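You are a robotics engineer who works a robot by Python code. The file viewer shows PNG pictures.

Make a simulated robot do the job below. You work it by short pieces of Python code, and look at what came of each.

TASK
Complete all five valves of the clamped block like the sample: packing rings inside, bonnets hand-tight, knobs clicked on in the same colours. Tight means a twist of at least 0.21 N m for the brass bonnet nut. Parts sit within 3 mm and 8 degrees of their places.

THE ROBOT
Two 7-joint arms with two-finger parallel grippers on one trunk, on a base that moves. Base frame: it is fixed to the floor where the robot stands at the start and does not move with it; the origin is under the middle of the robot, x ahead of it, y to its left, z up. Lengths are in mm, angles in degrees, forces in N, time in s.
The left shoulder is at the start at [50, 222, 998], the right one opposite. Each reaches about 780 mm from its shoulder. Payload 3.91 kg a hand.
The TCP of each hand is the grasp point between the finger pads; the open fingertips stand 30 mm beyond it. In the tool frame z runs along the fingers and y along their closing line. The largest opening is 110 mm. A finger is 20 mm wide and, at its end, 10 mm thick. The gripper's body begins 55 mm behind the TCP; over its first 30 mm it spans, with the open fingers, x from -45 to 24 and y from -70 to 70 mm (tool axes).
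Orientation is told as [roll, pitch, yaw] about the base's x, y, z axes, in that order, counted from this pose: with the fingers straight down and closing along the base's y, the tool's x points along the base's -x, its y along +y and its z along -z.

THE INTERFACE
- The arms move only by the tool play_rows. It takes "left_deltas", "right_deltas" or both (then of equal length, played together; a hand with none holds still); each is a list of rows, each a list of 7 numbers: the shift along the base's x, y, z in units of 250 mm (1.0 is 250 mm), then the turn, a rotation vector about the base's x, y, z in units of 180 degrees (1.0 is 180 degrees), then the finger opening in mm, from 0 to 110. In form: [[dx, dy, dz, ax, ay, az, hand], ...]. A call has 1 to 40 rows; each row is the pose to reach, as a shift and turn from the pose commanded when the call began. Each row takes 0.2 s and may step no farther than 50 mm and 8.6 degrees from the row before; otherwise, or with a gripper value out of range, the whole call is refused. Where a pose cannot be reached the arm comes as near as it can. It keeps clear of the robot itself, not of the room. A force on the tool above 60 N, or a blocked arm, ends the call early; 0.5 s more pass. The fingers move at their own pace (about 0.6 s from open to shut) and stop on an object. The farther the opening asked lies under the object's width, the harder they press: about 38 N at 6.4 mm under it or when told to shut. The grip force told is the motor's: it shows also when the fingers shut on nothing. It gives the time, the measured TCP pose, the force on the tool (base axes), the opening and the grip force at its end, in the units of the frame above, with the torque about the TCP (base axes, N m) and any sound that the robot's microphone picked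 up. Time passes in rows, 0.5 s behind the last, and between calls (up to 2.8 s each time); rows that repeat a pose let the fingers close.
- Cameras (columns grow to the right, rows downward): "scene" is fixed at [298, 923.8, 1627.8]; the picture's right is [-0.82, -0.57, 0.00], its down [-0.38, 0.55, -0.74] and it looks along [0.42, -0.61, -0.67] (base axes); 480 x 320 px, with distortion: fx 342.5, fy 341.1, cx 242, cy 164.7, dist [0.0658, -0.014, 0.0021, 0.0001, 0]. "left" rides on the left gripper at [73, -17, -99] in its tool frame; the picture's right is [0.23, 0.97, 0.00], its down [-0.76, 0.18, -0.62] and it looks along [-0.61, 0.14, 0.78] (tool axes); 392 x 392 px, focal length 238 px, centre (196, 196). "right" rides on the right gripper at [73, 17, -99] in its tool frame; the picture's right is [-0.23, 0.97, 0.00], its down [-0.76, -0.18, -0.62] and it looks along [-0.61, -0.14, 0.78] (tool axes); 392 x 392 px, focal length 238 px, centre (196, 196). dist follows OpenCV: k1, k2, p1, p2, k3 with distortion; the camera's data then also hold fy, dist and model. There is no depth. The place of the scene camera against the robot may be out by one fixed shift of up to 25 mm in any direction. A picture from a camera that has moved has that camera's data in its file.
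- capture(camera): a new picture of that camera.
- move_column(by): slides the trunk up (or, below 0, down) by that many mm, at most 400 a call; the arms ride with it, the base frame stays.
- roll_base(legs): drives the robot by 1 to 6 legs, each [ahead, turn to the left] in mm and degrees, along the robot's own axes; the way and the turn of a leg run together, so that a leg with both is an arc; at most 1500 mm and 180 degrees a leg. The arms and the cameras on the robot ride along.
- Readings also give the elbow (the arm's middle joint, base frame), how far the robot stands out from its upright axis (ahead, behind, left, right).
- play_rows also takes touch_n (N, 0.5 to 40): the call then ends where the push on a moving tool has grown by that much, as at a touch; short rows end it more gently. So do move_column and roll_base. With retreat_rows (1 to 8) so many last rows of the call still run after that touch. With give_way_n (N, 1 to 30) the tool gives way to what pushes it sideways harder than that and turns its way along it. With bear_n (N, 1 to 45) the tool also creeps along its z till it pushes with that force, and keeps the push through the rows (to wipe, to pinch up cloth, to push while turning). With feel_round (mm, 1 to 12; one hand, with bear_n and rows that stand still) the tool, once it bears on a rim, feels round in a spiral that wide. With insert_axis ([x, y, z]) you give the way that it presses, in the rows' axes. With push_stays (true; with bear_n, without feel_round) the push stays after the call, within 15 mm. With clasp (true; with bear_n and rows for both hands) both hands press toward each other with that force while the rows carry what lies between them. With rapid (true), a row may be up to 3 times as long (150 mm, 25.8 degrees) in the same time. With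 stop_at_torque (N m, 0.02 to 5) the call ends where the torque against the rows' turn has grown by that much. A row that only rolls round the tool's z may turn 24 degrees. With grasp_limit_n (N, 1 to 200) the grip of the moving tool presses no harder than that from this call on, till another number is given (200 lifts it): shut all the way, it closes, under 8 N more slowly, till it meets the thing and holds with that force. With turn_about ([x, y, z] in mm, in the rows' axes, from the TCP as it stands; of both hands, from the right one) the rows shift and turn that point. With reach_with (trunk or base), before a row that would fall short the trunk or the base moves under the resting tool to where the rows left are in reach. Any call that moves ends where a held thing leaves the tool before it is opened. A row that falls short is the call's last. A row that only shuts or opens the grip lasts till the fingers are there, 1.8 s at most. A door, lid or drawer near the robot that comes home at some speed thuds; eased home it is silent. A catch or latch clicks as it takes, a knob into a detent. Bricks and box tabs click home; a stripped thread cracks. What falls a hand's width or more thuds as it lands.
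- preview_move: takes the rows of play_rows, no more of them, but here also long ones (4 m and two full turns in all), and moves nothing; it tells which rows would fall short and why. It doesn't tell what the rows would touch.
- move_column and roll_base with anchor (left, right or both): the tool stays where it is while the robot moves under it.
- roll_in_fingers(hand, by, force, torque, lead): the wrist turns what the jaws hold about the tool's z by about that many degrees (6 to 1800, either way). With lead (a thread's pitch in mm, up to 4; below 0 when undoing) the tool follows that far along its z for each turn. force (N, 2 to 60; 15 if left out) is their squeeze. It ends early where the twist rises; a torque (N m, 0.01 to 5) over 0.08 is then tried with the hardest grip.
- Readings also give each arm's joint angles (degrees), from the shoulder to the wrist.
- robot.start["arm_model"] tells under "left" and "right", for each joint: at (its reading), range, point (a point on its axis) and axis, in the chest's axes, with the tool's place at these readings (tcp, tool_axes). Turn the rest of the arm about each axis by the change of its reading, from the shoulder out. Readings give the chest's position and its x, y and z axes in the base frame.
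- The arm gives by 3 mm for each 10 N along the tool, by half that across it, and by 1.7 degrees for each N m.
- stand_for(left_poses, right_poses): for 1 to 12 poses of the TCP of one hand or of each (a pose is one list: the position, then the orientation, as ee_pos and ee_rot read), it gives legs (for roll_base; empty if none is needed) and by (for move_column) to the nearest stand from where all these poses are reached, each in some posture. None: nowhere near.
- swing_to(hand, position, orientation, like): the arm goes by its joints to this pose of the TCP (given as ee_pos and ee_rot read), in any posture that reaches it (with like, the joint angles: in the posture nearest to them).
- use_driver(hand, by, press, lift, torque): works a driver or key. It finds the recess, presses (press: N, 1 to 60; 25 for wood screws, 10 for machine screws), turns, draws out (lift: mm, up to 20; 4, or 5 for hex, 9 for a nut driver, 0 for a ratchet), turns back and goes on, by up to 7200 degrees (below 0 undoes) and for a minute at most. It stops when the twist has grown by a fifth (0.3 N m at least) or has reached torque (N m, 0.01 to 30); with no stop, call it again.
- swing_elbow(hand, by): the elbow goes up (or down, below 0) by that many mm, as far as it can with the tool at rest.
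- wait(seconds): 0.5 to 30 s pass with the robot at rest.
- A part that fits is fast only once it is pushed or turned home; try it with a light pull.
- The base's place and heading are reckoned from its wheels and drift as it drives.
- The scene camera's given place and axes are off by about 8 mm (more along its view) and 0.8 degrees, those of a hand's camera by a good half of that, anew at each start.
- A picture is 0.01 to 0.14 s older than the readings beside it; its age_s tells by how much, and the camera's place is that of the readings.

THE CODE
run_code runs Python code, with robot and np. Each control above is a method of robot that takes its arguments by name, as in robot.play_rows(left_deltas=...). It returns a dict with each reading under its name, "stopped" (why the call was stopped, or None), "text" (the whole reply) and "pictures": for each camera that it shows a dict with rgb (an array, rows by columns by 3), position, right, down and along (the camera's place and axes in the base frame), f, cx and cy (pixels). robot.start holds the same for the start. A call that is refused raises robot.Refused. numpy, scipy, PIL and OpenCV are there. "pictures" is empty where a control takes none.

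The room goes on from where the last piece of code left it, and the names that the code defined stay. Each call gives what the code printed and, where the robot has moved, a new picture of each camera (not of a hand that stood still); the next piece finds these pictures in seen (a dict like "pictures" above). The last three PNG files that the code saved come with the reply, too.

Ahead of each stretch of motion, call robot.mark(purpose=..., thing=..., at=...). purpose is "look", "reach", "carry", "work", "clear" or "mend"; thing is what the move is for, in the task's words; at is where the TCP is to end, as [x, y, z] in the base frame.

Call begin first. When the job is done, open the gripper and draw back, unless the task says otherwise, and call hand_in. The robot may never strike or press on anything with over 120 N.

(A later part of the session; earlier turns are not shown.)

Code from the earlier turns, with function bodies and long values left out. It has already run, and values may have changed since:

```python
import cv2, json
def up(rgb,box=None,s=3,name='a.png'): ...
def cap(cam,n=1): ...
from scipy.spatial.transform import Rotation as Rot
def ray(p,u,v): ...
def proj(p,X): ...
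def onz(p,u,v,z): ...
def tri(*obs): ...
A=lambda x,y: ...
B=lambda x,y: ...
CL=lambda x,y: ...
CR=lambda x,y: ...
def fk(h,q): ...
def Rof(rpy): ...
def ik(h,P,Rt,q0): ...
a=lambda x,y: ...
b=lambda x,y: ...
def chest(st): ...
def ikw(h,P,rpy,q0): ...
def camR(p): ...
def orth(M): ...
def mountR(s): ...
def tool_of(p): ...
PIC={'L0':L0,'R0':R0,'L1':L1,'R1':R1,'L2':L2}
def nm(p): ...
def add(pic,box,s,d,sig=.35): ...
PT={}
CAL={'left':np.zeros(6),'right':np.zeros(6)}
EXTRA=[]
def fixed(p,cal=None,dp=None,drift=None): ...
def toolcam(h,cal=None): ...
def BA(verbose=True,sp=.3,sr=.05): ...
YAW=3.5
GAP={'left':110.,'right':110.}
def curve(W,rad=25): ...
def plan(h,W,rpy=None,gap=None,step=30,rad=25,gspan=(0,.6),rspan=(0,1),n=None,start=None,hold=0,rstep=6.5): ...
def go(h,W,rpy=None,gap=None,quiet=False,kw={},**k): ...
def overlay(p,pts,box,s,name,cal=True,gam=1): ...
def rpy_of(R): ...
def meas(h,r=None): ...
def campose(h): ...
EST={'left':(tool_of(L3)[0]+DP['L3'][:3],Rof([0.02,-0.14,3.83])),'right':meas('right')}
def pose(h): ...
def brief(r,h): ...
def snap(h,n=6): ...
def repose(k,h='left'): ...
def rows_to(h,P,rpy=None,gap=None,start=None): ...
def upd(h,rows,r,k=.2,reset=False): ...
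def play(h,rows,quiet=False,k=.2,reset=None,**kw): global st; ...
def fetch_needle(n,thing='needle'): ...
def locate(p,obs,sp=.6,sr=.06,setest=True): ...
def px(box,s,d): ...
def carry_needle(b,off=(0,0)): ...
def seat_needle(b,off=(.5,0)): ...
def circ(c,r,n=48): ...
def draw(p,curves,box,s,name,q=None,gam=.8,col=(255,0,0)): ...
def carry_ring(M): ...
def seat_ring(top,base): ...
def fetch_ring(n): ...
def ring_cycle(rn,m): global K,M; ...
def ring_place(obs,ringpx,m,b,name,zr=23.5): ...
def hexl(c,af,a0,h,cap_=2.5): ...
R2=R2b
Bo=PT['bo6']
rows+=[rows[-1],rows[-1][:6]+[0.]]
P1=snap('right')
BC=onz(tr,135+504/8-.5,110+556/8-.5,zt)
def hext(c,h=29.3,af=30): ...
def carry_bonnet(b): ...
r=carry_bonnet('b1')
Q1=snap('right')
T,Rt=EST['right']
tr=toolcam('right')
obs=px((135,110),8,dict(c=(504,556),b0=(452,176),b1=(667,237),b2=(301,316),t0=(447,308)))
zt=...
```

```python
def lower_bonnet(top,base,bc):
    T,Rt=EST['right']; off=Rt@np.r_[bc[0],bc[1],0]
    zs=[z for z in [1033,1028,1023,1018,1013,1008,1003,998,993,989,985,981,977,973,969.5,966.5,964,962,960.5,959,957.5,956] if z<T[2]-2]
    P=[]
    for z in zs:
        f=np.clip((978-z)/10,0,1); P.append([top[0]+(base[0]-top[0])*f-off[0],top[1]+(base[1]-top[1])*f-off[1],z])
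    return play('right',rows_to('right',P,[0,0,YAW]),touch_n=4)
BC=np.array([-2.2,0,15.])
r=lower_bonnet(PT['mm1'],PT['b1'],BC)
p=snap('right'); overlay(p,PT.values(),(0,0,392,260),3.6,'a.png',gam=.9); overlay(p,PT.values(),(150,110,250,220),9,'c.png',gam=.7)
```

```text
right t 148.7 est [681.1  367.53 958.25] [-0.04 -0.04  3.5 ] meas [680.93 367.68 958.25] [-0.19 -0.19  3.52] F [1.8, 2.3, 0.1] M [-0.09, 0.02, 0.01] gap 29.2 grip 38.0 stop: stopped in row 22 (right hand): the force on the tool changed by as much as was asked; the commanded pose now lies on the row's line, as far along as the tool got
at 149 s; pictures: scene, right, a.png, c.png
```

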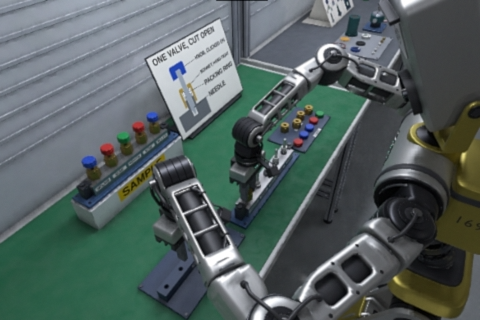

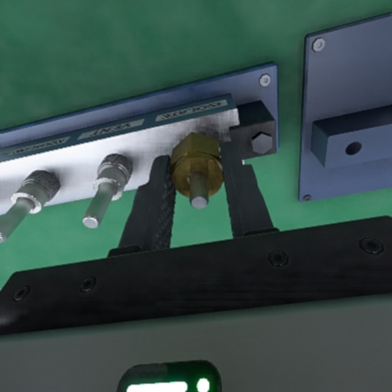

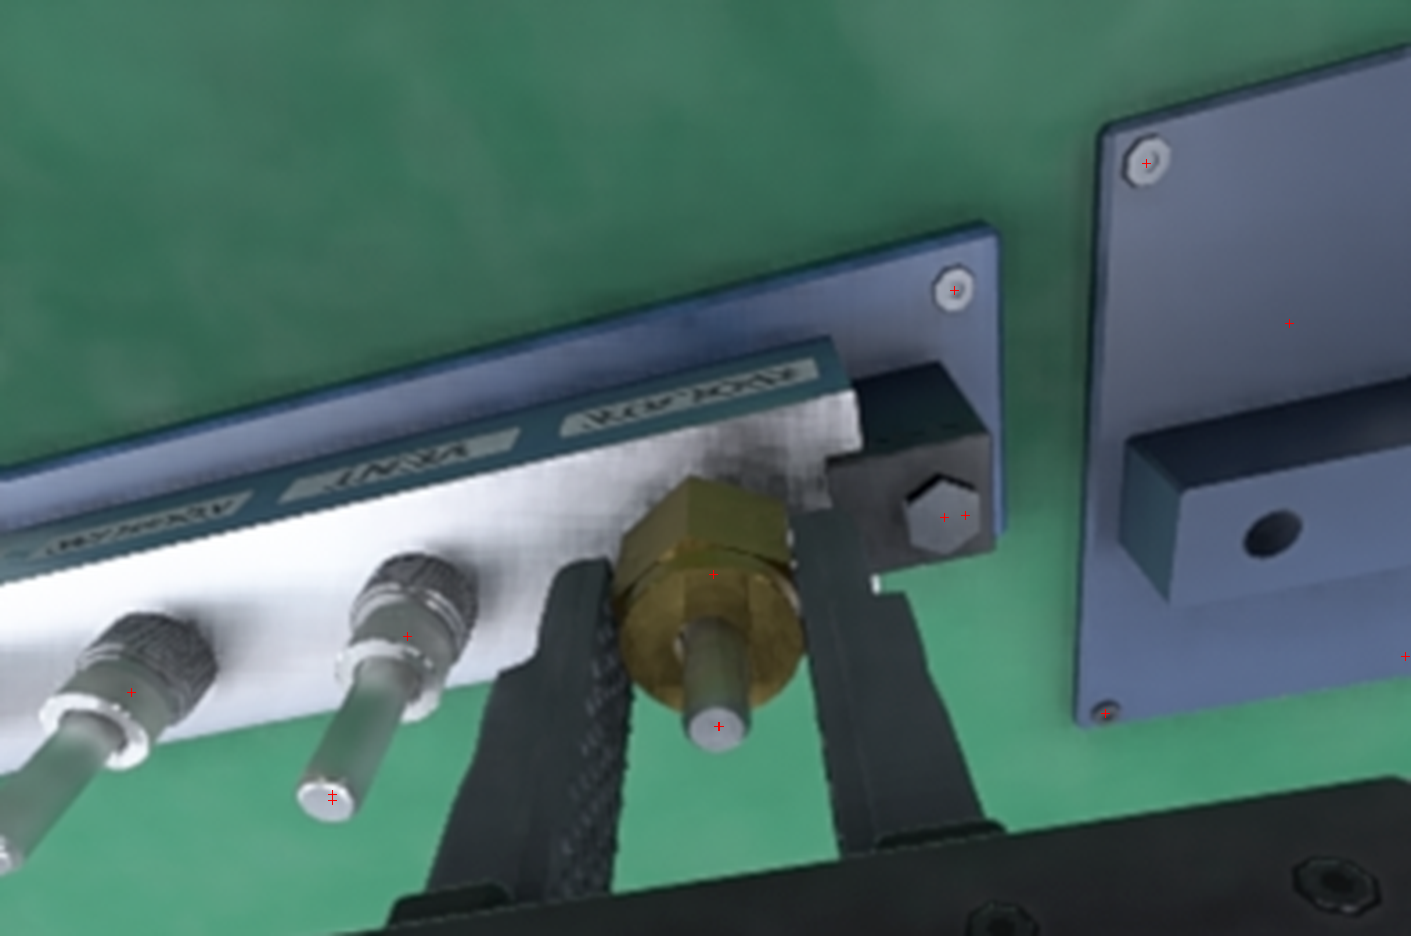

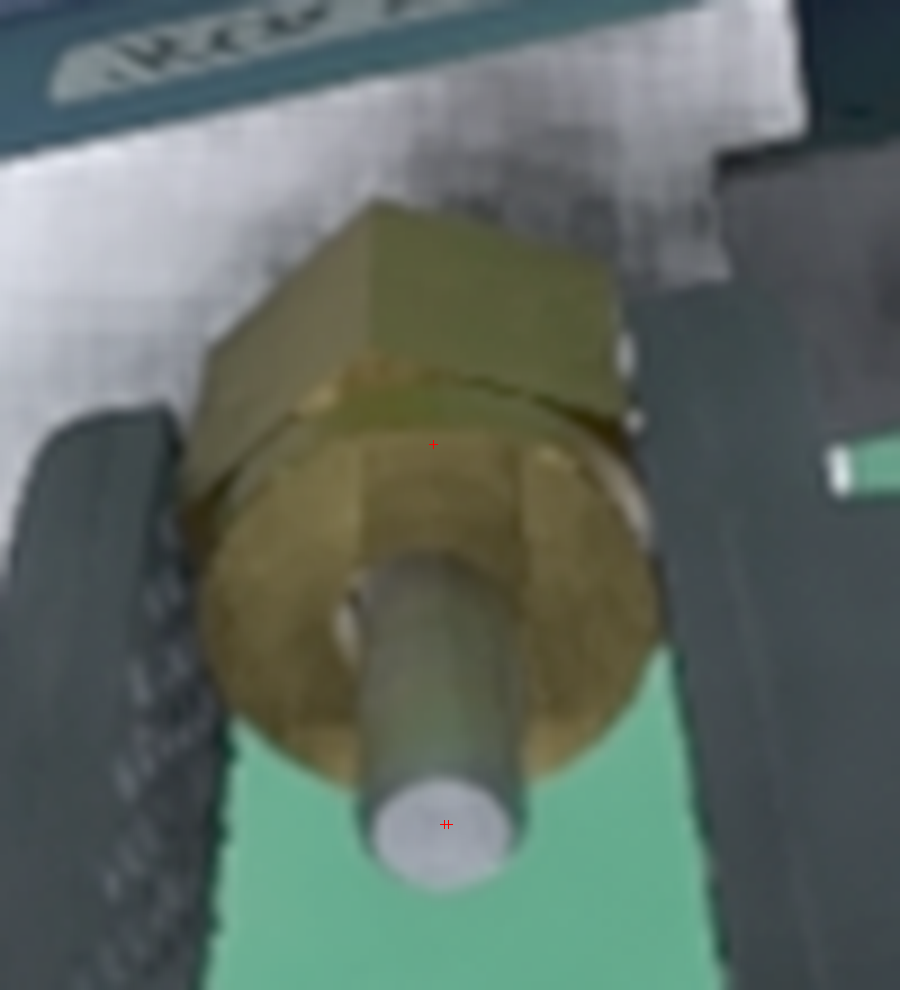

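```python
def spin_rows(h,deg,gap,dz=0,step=20,shift=(0,0)):
    n=int(np.ceil(abs(deg)/step))+1; w=np.ones(n); w[0]=w[-1]=.5; u=np.cumsum(w)/w.sum()
    return [[float(shift[0]*x/250),float(shift[1]*x/250),float(dz*x/250),0.,0.,float(-deg*x/180),float(gap)] for x in u]
T,Rt=EST['right']; off=Rt@np.r_[BC[:2],0]
robot.mark(purpose='work',thing='bonnet',at=[float(T[0]),float(T[1]),955])
z0=T[2]
for step in (20,8.4):
    try:
        r=play('right',spin_rows('right',240,0,step=step),bear_n=5,stop_at_torque=.15,turn_about=[float(off[0]),float(off[1]),0.]); break
    except robot.Refused as e: print('refused',e)
print(r['text'])
p=snap('right'); overlay(p,PT.values(),(0,0,392,260),3.6,'a.png',gam=.9)
```

```text
right t 151.8 est [683.57 366.6  956.79] [ -0.19  -0.1  123.36] meas [683.57 366.6  956.79] [ -0.19  -0.1  123.36] F [-0.8, -0.2, 2.5] M [-0.05, 0.0, 0.01] gap 29.1 grip 38.2 stop: None
time_s: 151.8
left_ee_pos: [649.3, 640.6, 1045.9]
left_ee_rot: [0.1, 0.1, 3.3]
left_wrist_force: [-0.9, 0.5, -0.2]
left_torque: [0.0, 0.02, -0.01]
left_finger_gap: 29.9
left_gripper_force: 0.1
left_joint angles: [104.1, 73.1, -90.1, 102.6, 97.0, -102.2, 29.8]
left_elbow: [387.2, 749.7, 1174.9]
right_ee_pos: [682.1, 367.1, 956.4]
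right_ee_rot: [-0.2, -0.1, 123.4]
right_wrist_force: [-0.8, -0.2, 2.5]
right_torque: [-0.05, 0.0, 0.01]
right_finger_gap: 29.1
right_gripper_force: 38.2
right_joint angles: [126.1, -21.3, -138.8, 73.9, -26.8, 55.2, 117.4]
right_elbow: [554.0, 153.1, 1298.5]
right joints allow a turn about the tool's z of: [0.0, -310.0]
trunk travel left (down, up): [-390.0, 93.0]
robot x, y, heading: [271.8, 233.9, 3.9]
stands out: [482.0, 293.0, 561.0, 293.0]
chest position: [269.3, 236.9, 1146.0]
chest axes: [[0.9978, 0.0658, 0.0002], [-0.0658, 0.9978, -0.0001], [-0.0002, 0.0001, 1.0]]
at 152 s; pictures: scene, right, a.png
```

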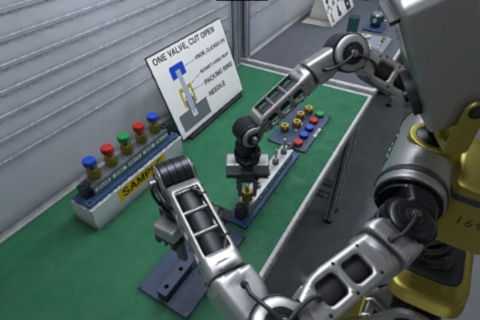

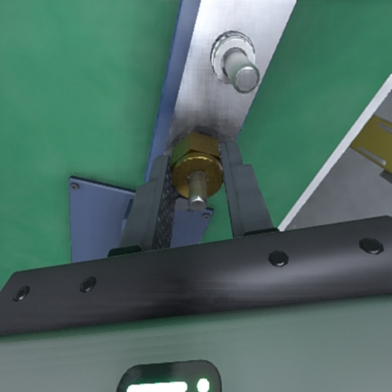

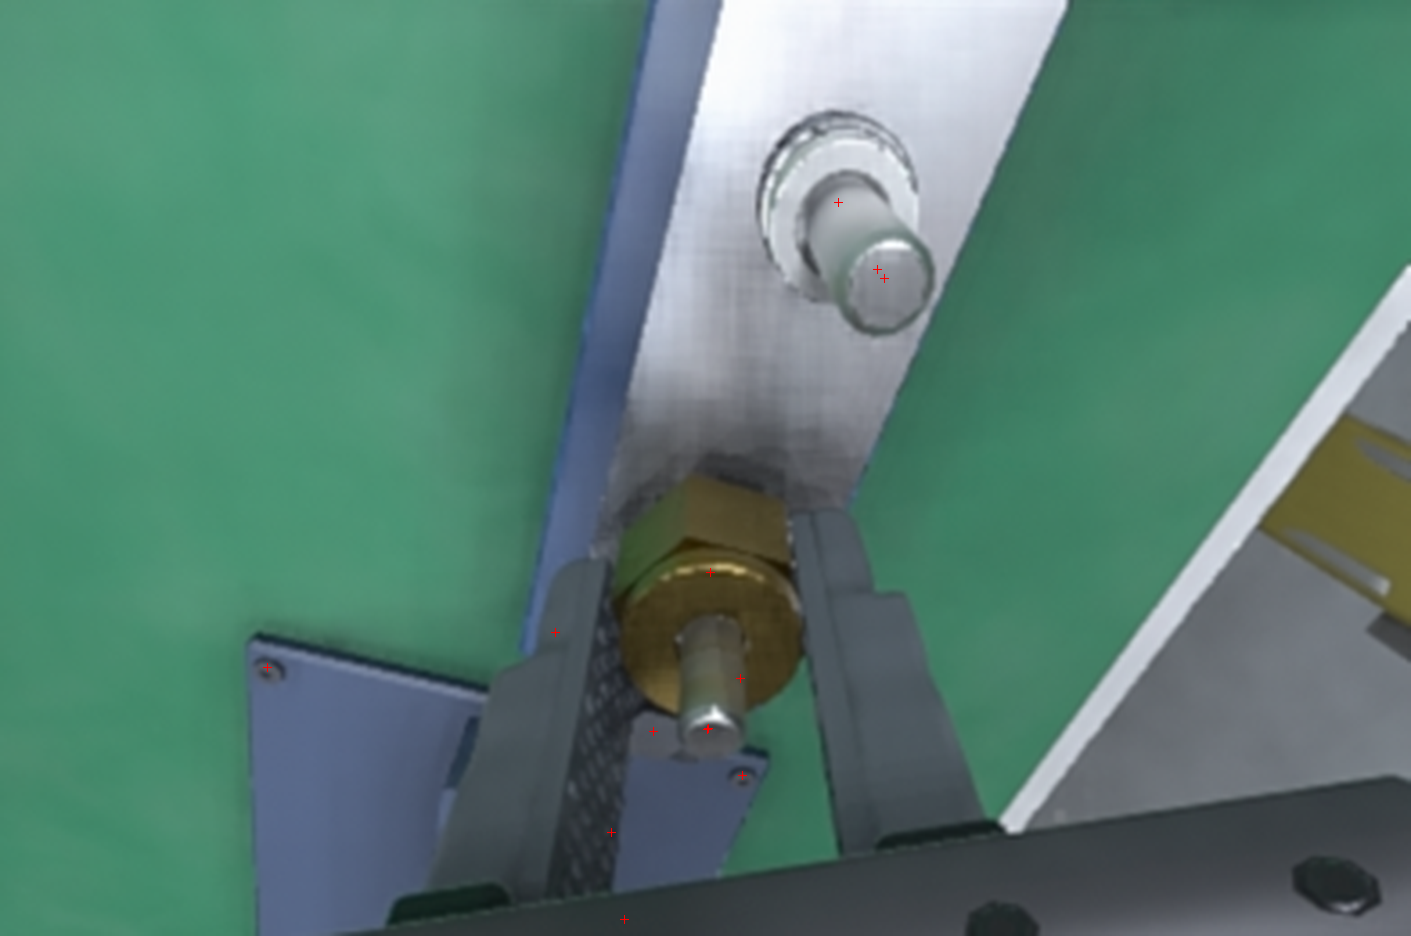

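```python
p2=p
overlay(p2,[],(150,110,250,220),9,'c.png',gam=.7)
tr=toolcam('right')
for z in (-3,-4,-5,-6,-7,-8): print(z,(proj(tr,[-2.2,0,z])+.5-[150,110])*9)
```

```text
-3 [436.03 804.06]
-4 [436.12 815.14]
-5 [436.2  826.37]
-6 [436.29 837.74]
-7 [436.38 849.26]
-8 [436.47 860.94]
at 152 s; pictures: c.png
```

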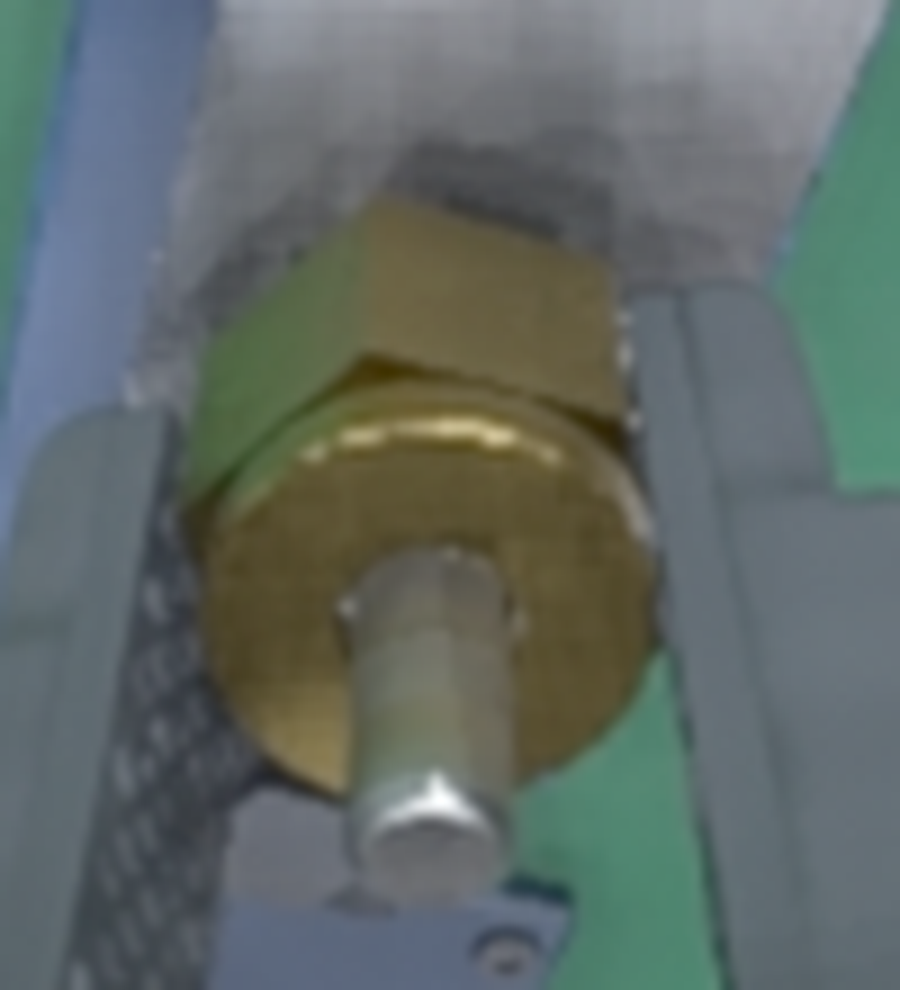

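```python
EST['right']=(np.array([684.5,365.8,956.3]),Rof([-.05,-.05,123.5]))
B1=PT['b1']; T=EST['right'][0]
rows=[[0,0,0,0,0,0,42.]]+spin_rows('right',-240,42,step=22,shift=(B1[0]+.2-T[0],B1[1]+.2-T[1]))
r=play('right',rows)
print(r['right_joint angles'])
r=robot.roll_in_fingers(hand='right',by=1080,lead=2,torque=.3); st=r; print(r['text'])
EST['right']=meas('right'); GAP['right']=r['right_finger_gap']
p=snap('right'); overlay(p,PT.values(),(0,0,392,260),3.6,'a.png',gam=.9)
```

```text
right t 155.0 est [683.4  367.63 956.02] [-0.07  0.02  3.5 ] meas [682.8  366.86 954.91] [-0.14  0.28  3.52] F [0.0, 0.3, -0.6] M [0.04, 0.04, 0.02] gap 42.4 grip 0.1 stop: None
[99.7, -6.3, -102.6, 73.3, -76.4, 80.1, -102.3]
time_s: 211.6
left_ee_pos: [649.5, 640.4, 1045.8]
left_ee_rot: [0.1, 0.1, 3.3]
left_wrist_force: [0.4, 0.0, -0.2]
left_mean force: [-0.1, -0.05, -0.02]
left_torque: [0.0, 0.0, 0.0]
left_finger_gap: 29.9
left_gripper_force: 0.0
left_joint angles: [104.3, 73.0, -90.0, 102.5, 97.0, -102.4, 29.8]
left_elbow: [389.2, 747.3, 1172.2]
right_ee_pos: [683.9, 366.8, 951.6]
right_ee_rot: [0.0, -0.6, -76.2]
right_wrist_force: [-1.0, -0.3, 0.5]
right_mean force: [0.23, -0.02, 0.1]
right_torque: [0.0, -0.04, -0.01]
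right_finger_gap: 46.0
right_gripper_force: 0.1
right_joint angles: [96.3, -6.1, -98.8, 73.2, -81.4, 83.4, -21.6]
right_elbow: [622.7, 86.3, 1176.2]
trunk travel left (down, up): [-388.0, 95.0]
robot x, y, heading: [271.8, 233.8, 3.9]
stands out: [480.0, 293.0, 561.0, 293.0]
chest position: [269.1, 237.6, 1146.2]
chest axes: [[0.9978, 0.0658, 0.0], [-0.0658, 0.9978, 0.0], [0.0, 0.0, 1.0]]
fingers rolled: 838.0
strokes: 7
stopped: the twist at the wrist rose to the torque asked for
at 212 s; pictures: scene, right, a.png
```

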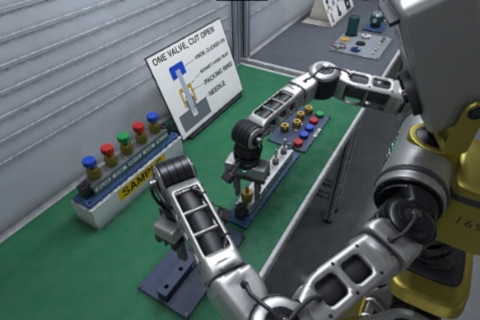

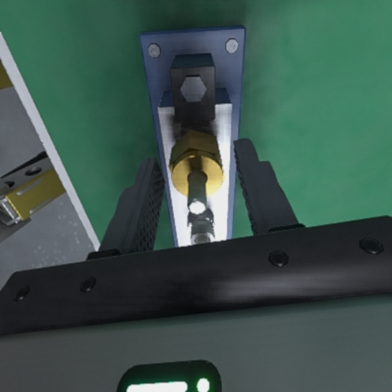

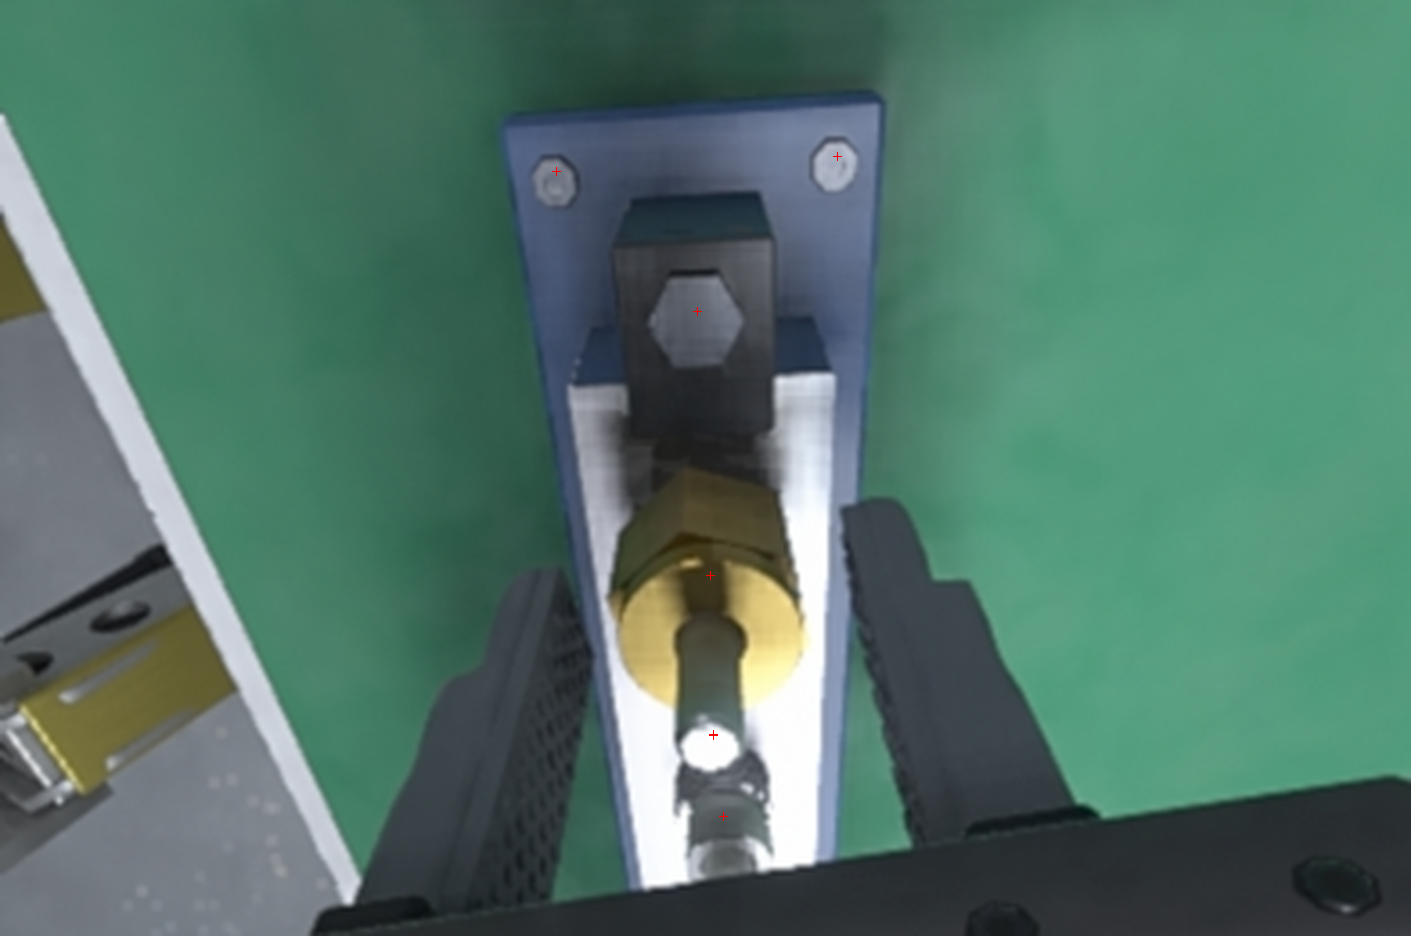

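```python
EXTRA.append(lambda P:(P('bo2')[2]-894.3)/.3)
S1=p; PIC['S1']=S1; add('S1',(0,0),3.6,dict(t1=(554,182),t2=(834,165),clampL=(696,321)))
BA(False,sp=1.,sr=.15); EST['right']=repose('S1'); print(EST['right'][0],rpy_of(EST['right'][1]),CAL['right'])
for n in ('bo2','bo3','bo4','bo5','k1','k2','k3','k4','k5'): print(n,PT[n])
def ortho(p,q,c,half=24,res=.2,z=None):
    g=np.arange(-half,half+1e-6,res); X,Y=np.meshgrid(g,g,indexing='ij')
    uv=proj(q,np.c_[c[0]+X.ravel(),c[1]+Y.ravel(),np.full(X.size,c[2] if z is None else z)]).astype(np.float32)
    return cv2.remap(p['rgb'],uv[:,0].reshape(X.shape),uv[:,1].reshape(X.shape),cv2.INTER_CUBIC),X,Y
def find_hole(p,c,q=None):
    q=q or fixed(p); im,X,Y=ortho(p,q,c); R_=im[...,0].astype(np.float32)
    g=np.arange(-9,9.01,.2); rr=np.hypot(*np.meshgrid(g,g)); K=np.where(rr<5.4,-1/np.sum(rr<5.4),0)+np.where((rr>5.4)&(rr<8.5),1/np.sum((rr>5.4)&(rr<8.5)),0)
    s=cv2.filter2D(np.log(R_+10),-1,K.astype(np.float32)); s[np.hypot(X,Y)>7]=-9
    i=np.unravel_index(s.argmax(),s.shape); return np.array([c[0]+X[i],c[1]+Y[i],c[2]]),float(s.max())
for n in ('bo6','bo3','bo4'): print(n,PT[n],find_hole(R2,PT[n],fixed(R2,dp=DP['R2'])))
def to_bonnet(n,psi):
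    T=EST['right'][0]; Bo=PT[n]
    robot.mark(purpose='reach',thing='bonnet',at=[Bo[0],Bo[1],909])
    rows=plan('right',[[T[0],T[1],1022],[Bo[0],Bo[1],1015],[Bo[0],Bo[1],940]],[0,0,psi],39,step=38,rad=[20,50],rspan=(.1,.9),gspan=(.3,.8))
    return play('right',rows)
r=to_bonnet('bo2',2.5); print(r['right_joint angles'])
R3=snap('right'); overlay(R3,PT.values(),(0,0,392,260),3.6,'a.png',gam=.8); print(find_hole(R3,PT['bo2']))
```

```text
[683.41 368.14 952.06] [  0.08  -0.6  -76.28] [-0.05 -0.63  0.43 -0.02  0.24 -0.07]
bo2 [779.57 -29.66 894.34]
bo3 [753.89 -77.08 894.33]
bo4 [ 766.54 -133.17  894.34]
bo5 [ 758.81 -188.18  894.34]
k1 [697.73  17.46 883.68]
k2 [701.14 -33.74 883.68]
k3 [704.3  -85.47 883.67]
k4 [ 710.72 -135.71  883.68]
k5 [ 710.12 -188.15  883.68]
bo6 [774.43  20.41 894.34] (array([774.63,  20.41, 894.34]), 1.3439322710037231)
bo3 [753.89 -77.08 894.33] (array([754.09, -77.48, 894.33]), 1.4422791004180908)
bo4 [ 766.54 -133.17  894.34] (array([ 766.74, -133.37,  894.34]), 1.2364387512207031)
right t 216.3 est [779.5  -29.77 939.74] [-0.    0.04  2.39] meas [779.23 -30.24 938.7 ] [-0.01  0.18  1.96] F [0.0, 0.9, 0.9] M [0.03, 0.0, 0.03] gap 39.8 grip 0.1 stop: None
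[90.3, 53.1, -94.0, 88.0, -89.5, 86.5, -143.4]
(array([780.37, -30.06, 894.34]), 0.6384045481681824)
at 216 s; pictures: scene, right, a.png
```

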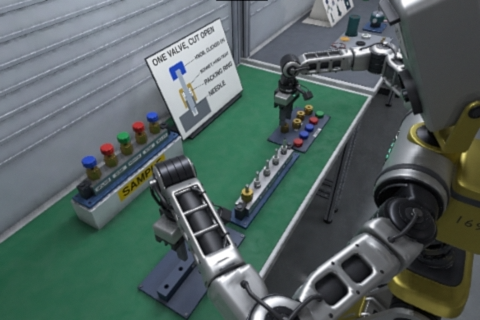

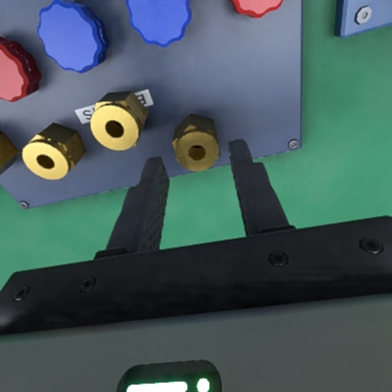

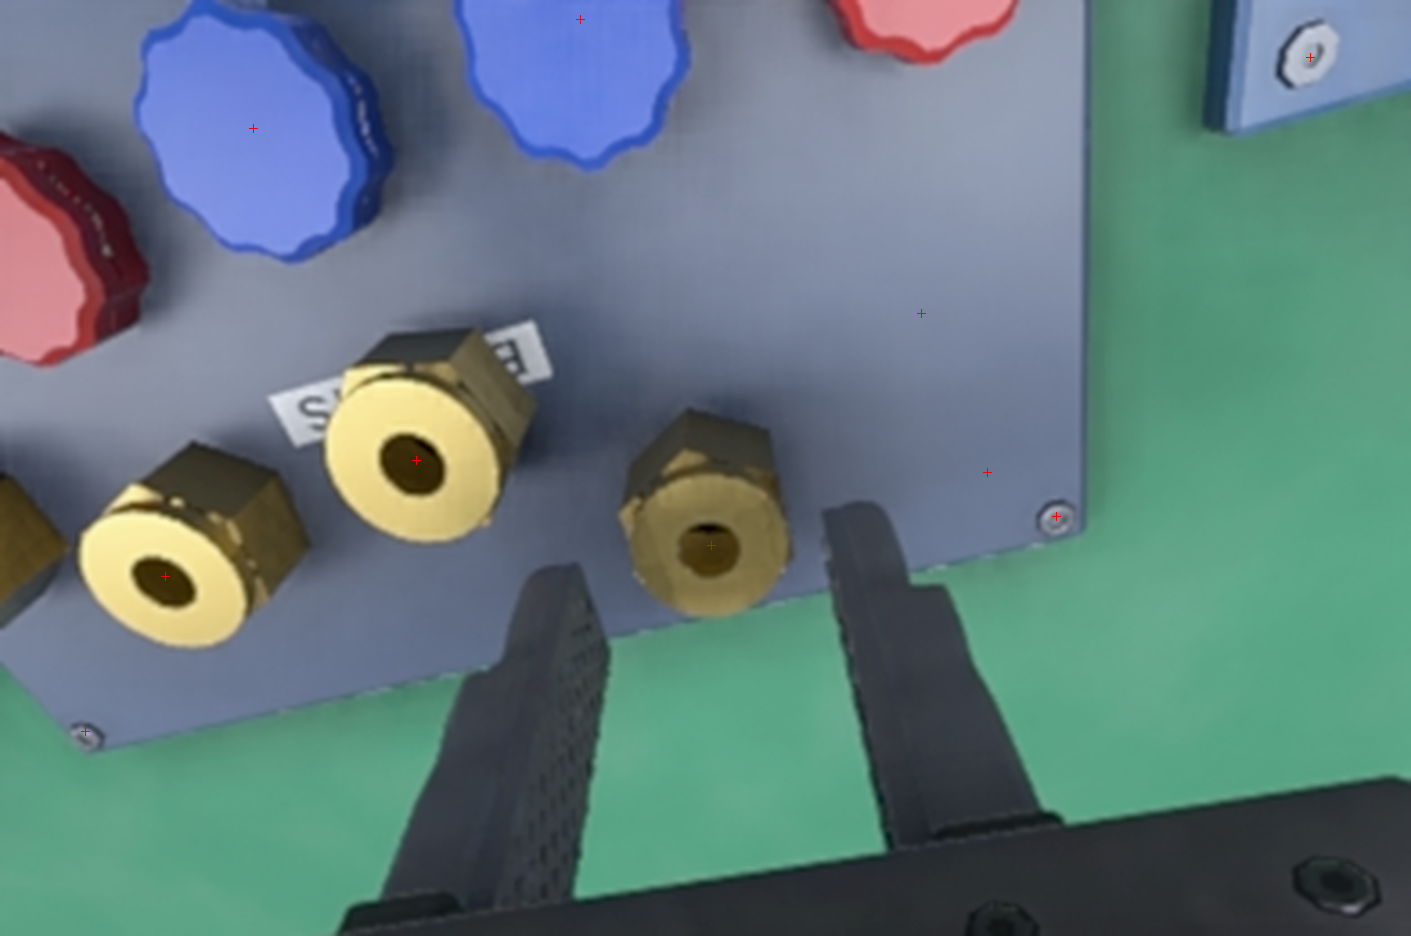

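```python
PIC['R3']=R3
add('R3',(0,0),3.6,dict(t4=(1310,55),u3=(1056,518),u4=(86,738),bo2=(709,550),bo3=(412,465),bo4=(163,582),k3=(247,132)))
BA(False,sp=1.,sr=.2); EST['right']=repose('R3'); print(EST['right'][0],rpy_of(EST['right'][1]),PT['bo2'])
def hexang(p,q,n,pts,box=(0,0),s=3.6):
    for x,y in pts:
        X=onz(q,box[0]+x/s-.5,box[1]+y/s-.5,866.3)-PT[n]; print(n,round(np.hypot(*X[:2]),1),round((np.degrees(np.arctan2(X[1],X[0]))+30)%60-30,1))
q=fixed(R3,dp=DP['R3']); hexang(R3,q,'bo2',[(691,408),(770,430),(630,466)]); hexang(R3,q,'bo3',[(476,328),(388,332),(535,406)]); hexang(R3,q,'bo4',[(197,442),(278,475),(310,545)])
def grab_bonnet(Bo,psi):
    global BC,PB
    rows=plan('right',[[Bo[0],Bo[1],930],[Bo[0],Bo[1],909]],[0,0,psi],38,step=12,rad=5,rspan=(0,.4))
    rows+=[rows[-1][:6]+[0.]]
    r=play('right',rows); PB=snap('right'); T,Rt=EST['right']
    X,s=find_hole(PB,np.r_[T[:2],894.3]); BC=Rt.T@(X-T); print('bonnet in tool',BC,s)
    return 28<r['right_finger_gap']<30.5
if grab_bonnet(PT['bo2'],2.5):
    r=carry_bonnet('b2')
    Q=snap('right'); overlay(Q,PT.values(),(0,0,392,260),3.6,'a.png',gam=.9); overlay(Q,PT.values(),(150,80,250,210),9,'c.png',gam=.7)
```

```text
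[779.45 -29.51 938.88] [0.01 0.06 2.17] [779.86 -29.87 894.31]
bo2 17.0 1.3
bo2 17.3 3.6
bo2 17.0 3.6
bo3 17.1 22.5
bo3 17.2 20.9
bo3 17.0 21.4
bo4 16.5 -9.1
bo4 16.7 -6.6
bo4 17.2 -4.2
right t 217.8 est [779.79 -29.76 909.11] [ 0.05 -0.03  2.52] meas [779.53 -29.33 909.57] [ 0.22 -0.14  2.58] F [0.1, 0.4, 0.8] M [-0.01, 0.0, 0.0] gap 29.5 grip 38.3 stop: None
bonnet in tool [-0.4   0.17 14.81] 0.4538310468196869
right t 221.5 est [ 686.96  307.26 1037.82] [-0.02  0.05  3.48] meas [ 687.35  305.65 1037.08] [-0.11  0.25  3.39] F [0.0, 0.3, -0.8] M [0.05, -0.04, -0.01] gap 29.5 grip 38.4 stop: None
at 222 s; pictures: scene, right, a.png, c.png
```

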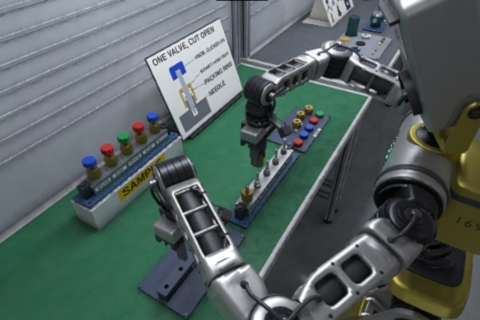

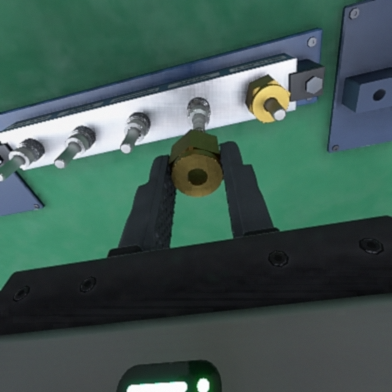

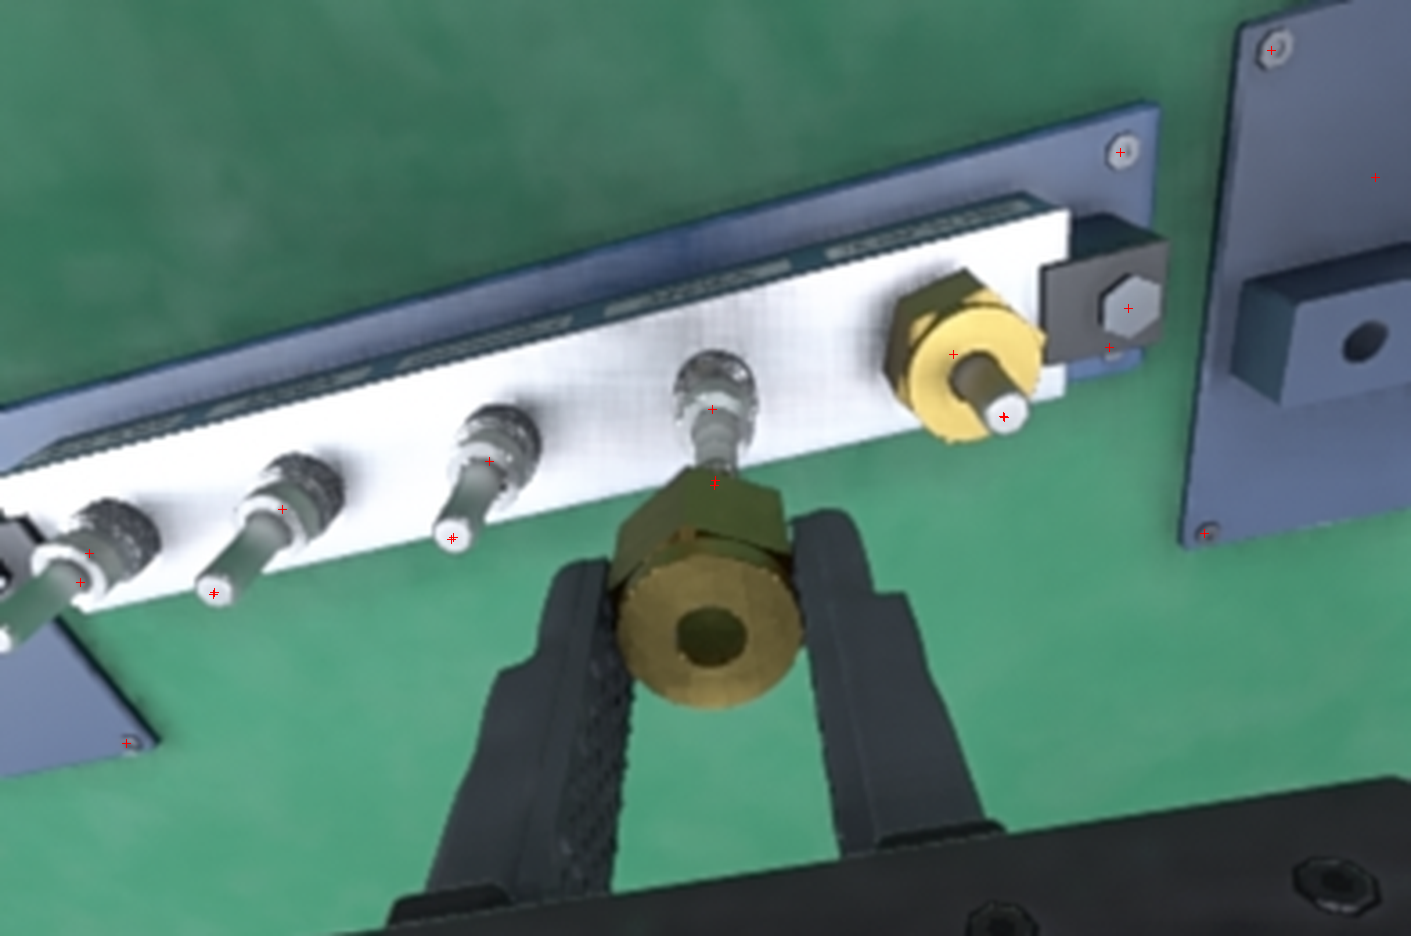

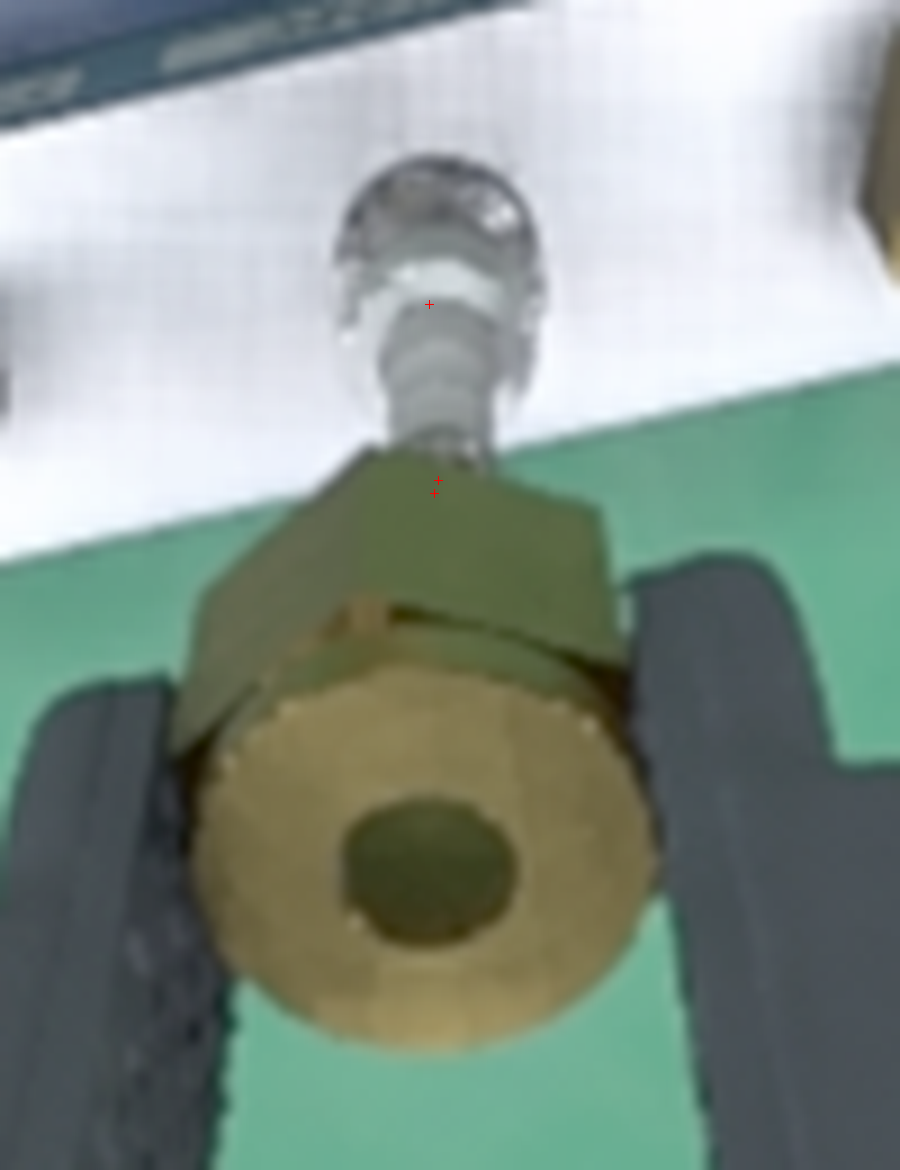

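```python
def hoverfix(name,obs,p):
    PIC[name]=p; add(name,(0,0),3.6,obs); BA(False,sp=1.,sr=.15); EST['right']=repose(name); print('hand',EST['right'][0],rpy_of(EST['right'][1]))
hoverfix('Q2',dict(t1=(1123,151),s1=(1275,48),s2=(1209,532),clampL=(1133,307),mm3=(454,537),mm4=(216,592),u3=(130,742)),Q)
print('bonnet 1 top',onz(fixed(Q,dp=DP['Q2']),976/3.6-.5,373/3.6-.5,937.2),PT['b1'])
def stroke(bc):
    T,Rt=EST['right']; off=Rt@np.r_[bc[0],bc[1],0]; kw={}
    if np.hypot(*off[:2])>.4: kw['turn_about']=[float(off[0]),float(off[1]),0.]
    r=play('right',spin_rows('right',240,0,step=21),quiet=True,bear_n=4,stop_at_torque=.15,**kw)
    M,RM=EST['right']; ax=T+off
    print('stroke: z',round(M[2],2),'rpy',rpy_of(RM),'F',r['right_wrist_force'],'M',r['right_torque'],'gap',r['right_finger_gap'],r['stopped'],r['right_joint angles'])
    if not r['stopped']:
        R2_=Rot.from_euler('z',-240,degrees=True).as_matrix(); P=ax-R2_@off; EST['right']=(np.r_[P[:2],M[2]],R2_@Rt)
    return r,ax
def back(ax,close=True):
    T=EST['right'][0]
    rows=[[0,0,0,0,0,0,41.]]+spin_rows('right',-240,41,step=22,shift=(ax[0]-T[0],ax[1]-T[1]))
    if close: rows+=[rows[-1][:6]+[0.]]
    r=play('right',rows,quiet=True,k=0); print('back: F',r['right_wrist_force'],'M',r['right_torque'],'gap',r['right_finger_gap'],r['stopped'])
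    return r
r=lower_bonnet(PT['mm2'],PT['b2'],BC)
if abs(EST['right'][0][2]-958)<2.2:
    robot.mark(purpose='work',thing='bonnet',at=[PT['b2'][0],PT['b2'][1],952])
    bc=BC
    for i in range(3):
        r,ax=stroke(bc); bc=(0,0)
        if r['stopped']: break
        r=back(ax)
        if r['stopped']: break
p=snap('right'); overlay(p,PT.values(),(0,0,392,260),3.6,'a.png',gam=.9)
```

```text
hand [ 687.15  306.62 1037.97] [-0.1   0.09  3.43]
bonnet 1 top [683.04 368.04 937.2 ] [683.29 367.55 919.99]
right t 226.2 est [686.33 307.63 956.34] [ 0.01 -0.06  3.58] meas [685.78 308.09 957.68] [ 0.05 -0.31  3.89] F [0.2, 0.5, 2.2] M [-0.03, -0.06, -0.03] gap 29.5 grip 38.2 stop: None
stroke: z 956.53 rpy [  0.05  -0.33 123.67] F [-0.2, 0.9, 3.0] M [-0.06, -0.07, 0.01] gap 29.5 None [99.6, 5.8, -101.5, 86.0, -79.3, 80.1, 138.4]
back: F [-0.3, 1.7, -0.3] M [-0.02, 0.05, -0.01] gap 29.5 None
stroke: z 954.62 rpy [  0.04  -0.11 123.8 ] F [2.3, -0.3, 4.1] M [-0.03, 0.14, 0.03] gap 29.5 None [95.0, 6.5, -96.6, 86.1, -84.5, 84.3, 139.1]
   ! off by [-1.51 -0.71 -3.39]
back: F [0.2, 0.9, 0.0] M [-0.02, -0.02, 0.04] gap 29.5 None
stroke: z 950.59 rpy [  0.26  -0.1  123.95] F [2.7, -0.9, 5.0] M [-0.03, 0.06, 0.0] gap 29.5 None [91.8, 6.6, -93.4, 85.8, -87.8, 87.1, 139.0]
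back: F [-0.1, 0.1, -0.2] M [0.07, -0.06, 0.05] gap 29.5 None
at 248 s; pictures: scene, right, a.png
```

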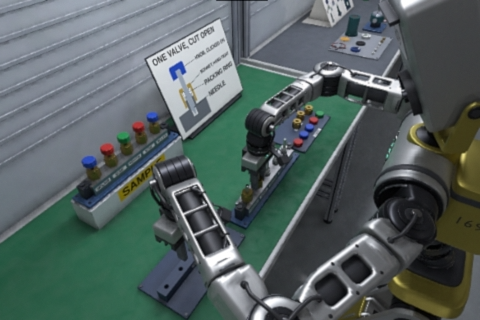

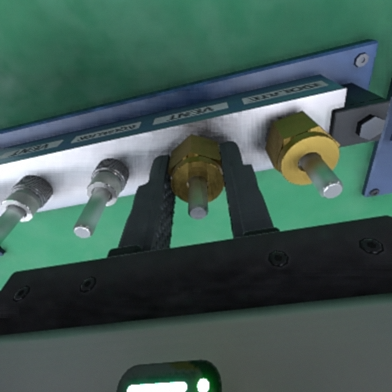

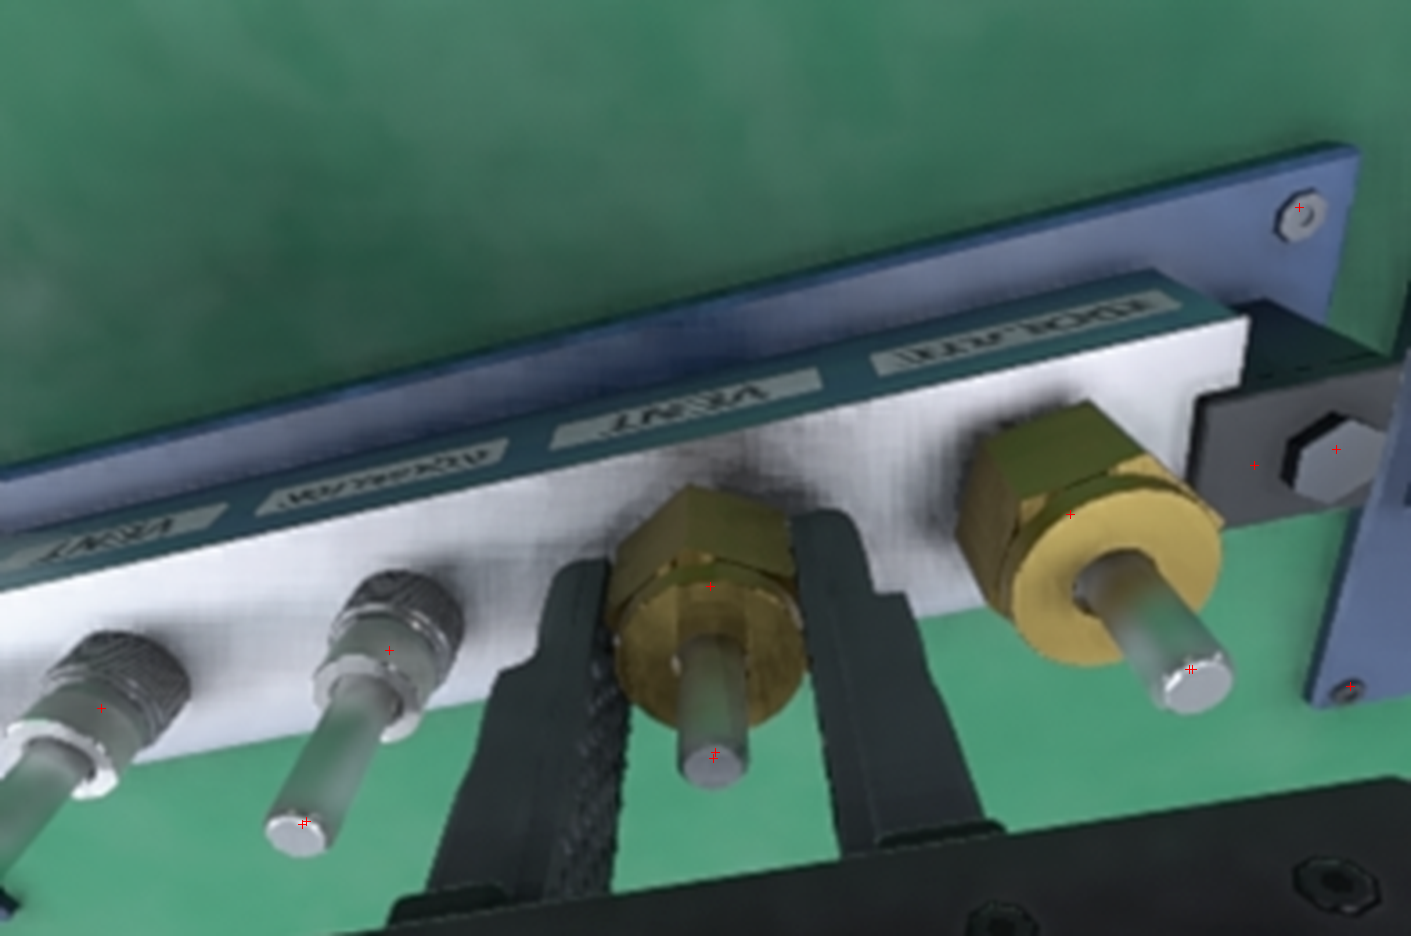

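```python
hoverfix('S2',dict(t1=(1302,215),s2=(1349,692),clampL=(1344,458),mm3=(299,833)),p)
def topfit(p,q,b,z0=938):
    # height of a bonnet's top face from its outline, axis known
    best=[]
    im=p['rgb'].astype(np.float32); im=cv2.GaussianBlur(im,(0,0),.5)
    for z in np.arange(z0-5,z0+7,.1):
        a=proj(q,circ(np.r_[b[:2],z],14.1,120)).astype(np.float32); c=proj(q,circ(np.r_[b[:2],z],15.3,120)).astype(np.float32)
        A_=cv2.remap(im,a[:,:1],a[:,1:],cv2.INTER_LINEAR); C_=cv2.remap(im,c[:,:1],c[:,1:],cv2.INTER_LINEAR)
        best.append((np.sqrt(np.linalg.norm(A_-C_,axis=-1)).mean(),z))
    return max(best)[1]
q=fixed(p,dp=DP['S2']); z1=topfit(p,q,PT['b1']); z2=topfit(p,q,PT['b2']); print(z1,z2)
draw(p,[circ(np.r_[PT['b1'][:2],z1],14.7),circ(np.r_[PT['b2'][:2],z2],14.7)],(160,100,350,225),7,'a.png',q)
```

```text
hand [686.34 307.57 949.06] [ 0.1  -0.05  3.81]
939.4000000000015 940.7000000000018
at 248 s; pictures: a.png
```

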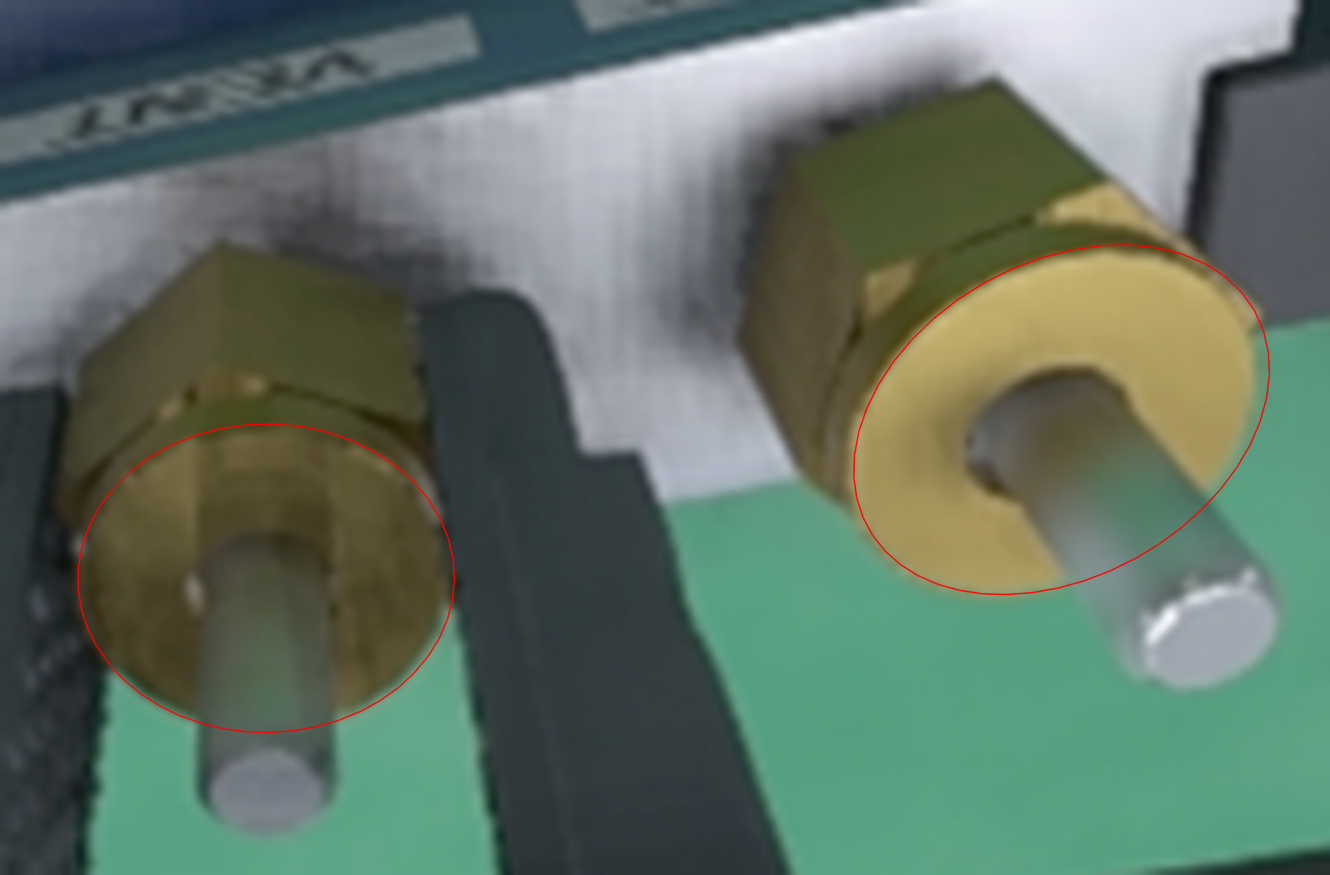

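```python
def finish():
    global st
    r=robot.roll_in_fingers(hand='right',by=720,lead=2,torque=.3); st=r
    EST['right']=meas('right'); GAP['right']=r['right_finger_gap']; brief(r,'right'); return r
r=finish()
p=snap('right'); overlay(p,PT.values(),(0,0,392,260),3.6,'a.png',gam=.9)
```

```text
right t 272.1 est [687.28 307.5  946.64] [   0.06    0.27 -133.21] meas [687.28 307.5  946.64] [   0.06    0.27 -133.21] F [-0.1, 0.1, 0.2] M [0.02, 0.0, -0.03] gap 45.6 grip 0.1 stop: the twist at the wrist rose to the torque asked for
   > fingers rolled: 355.0
   > strokes: 4
at 272 s; pictures: scene, right, a.png
```

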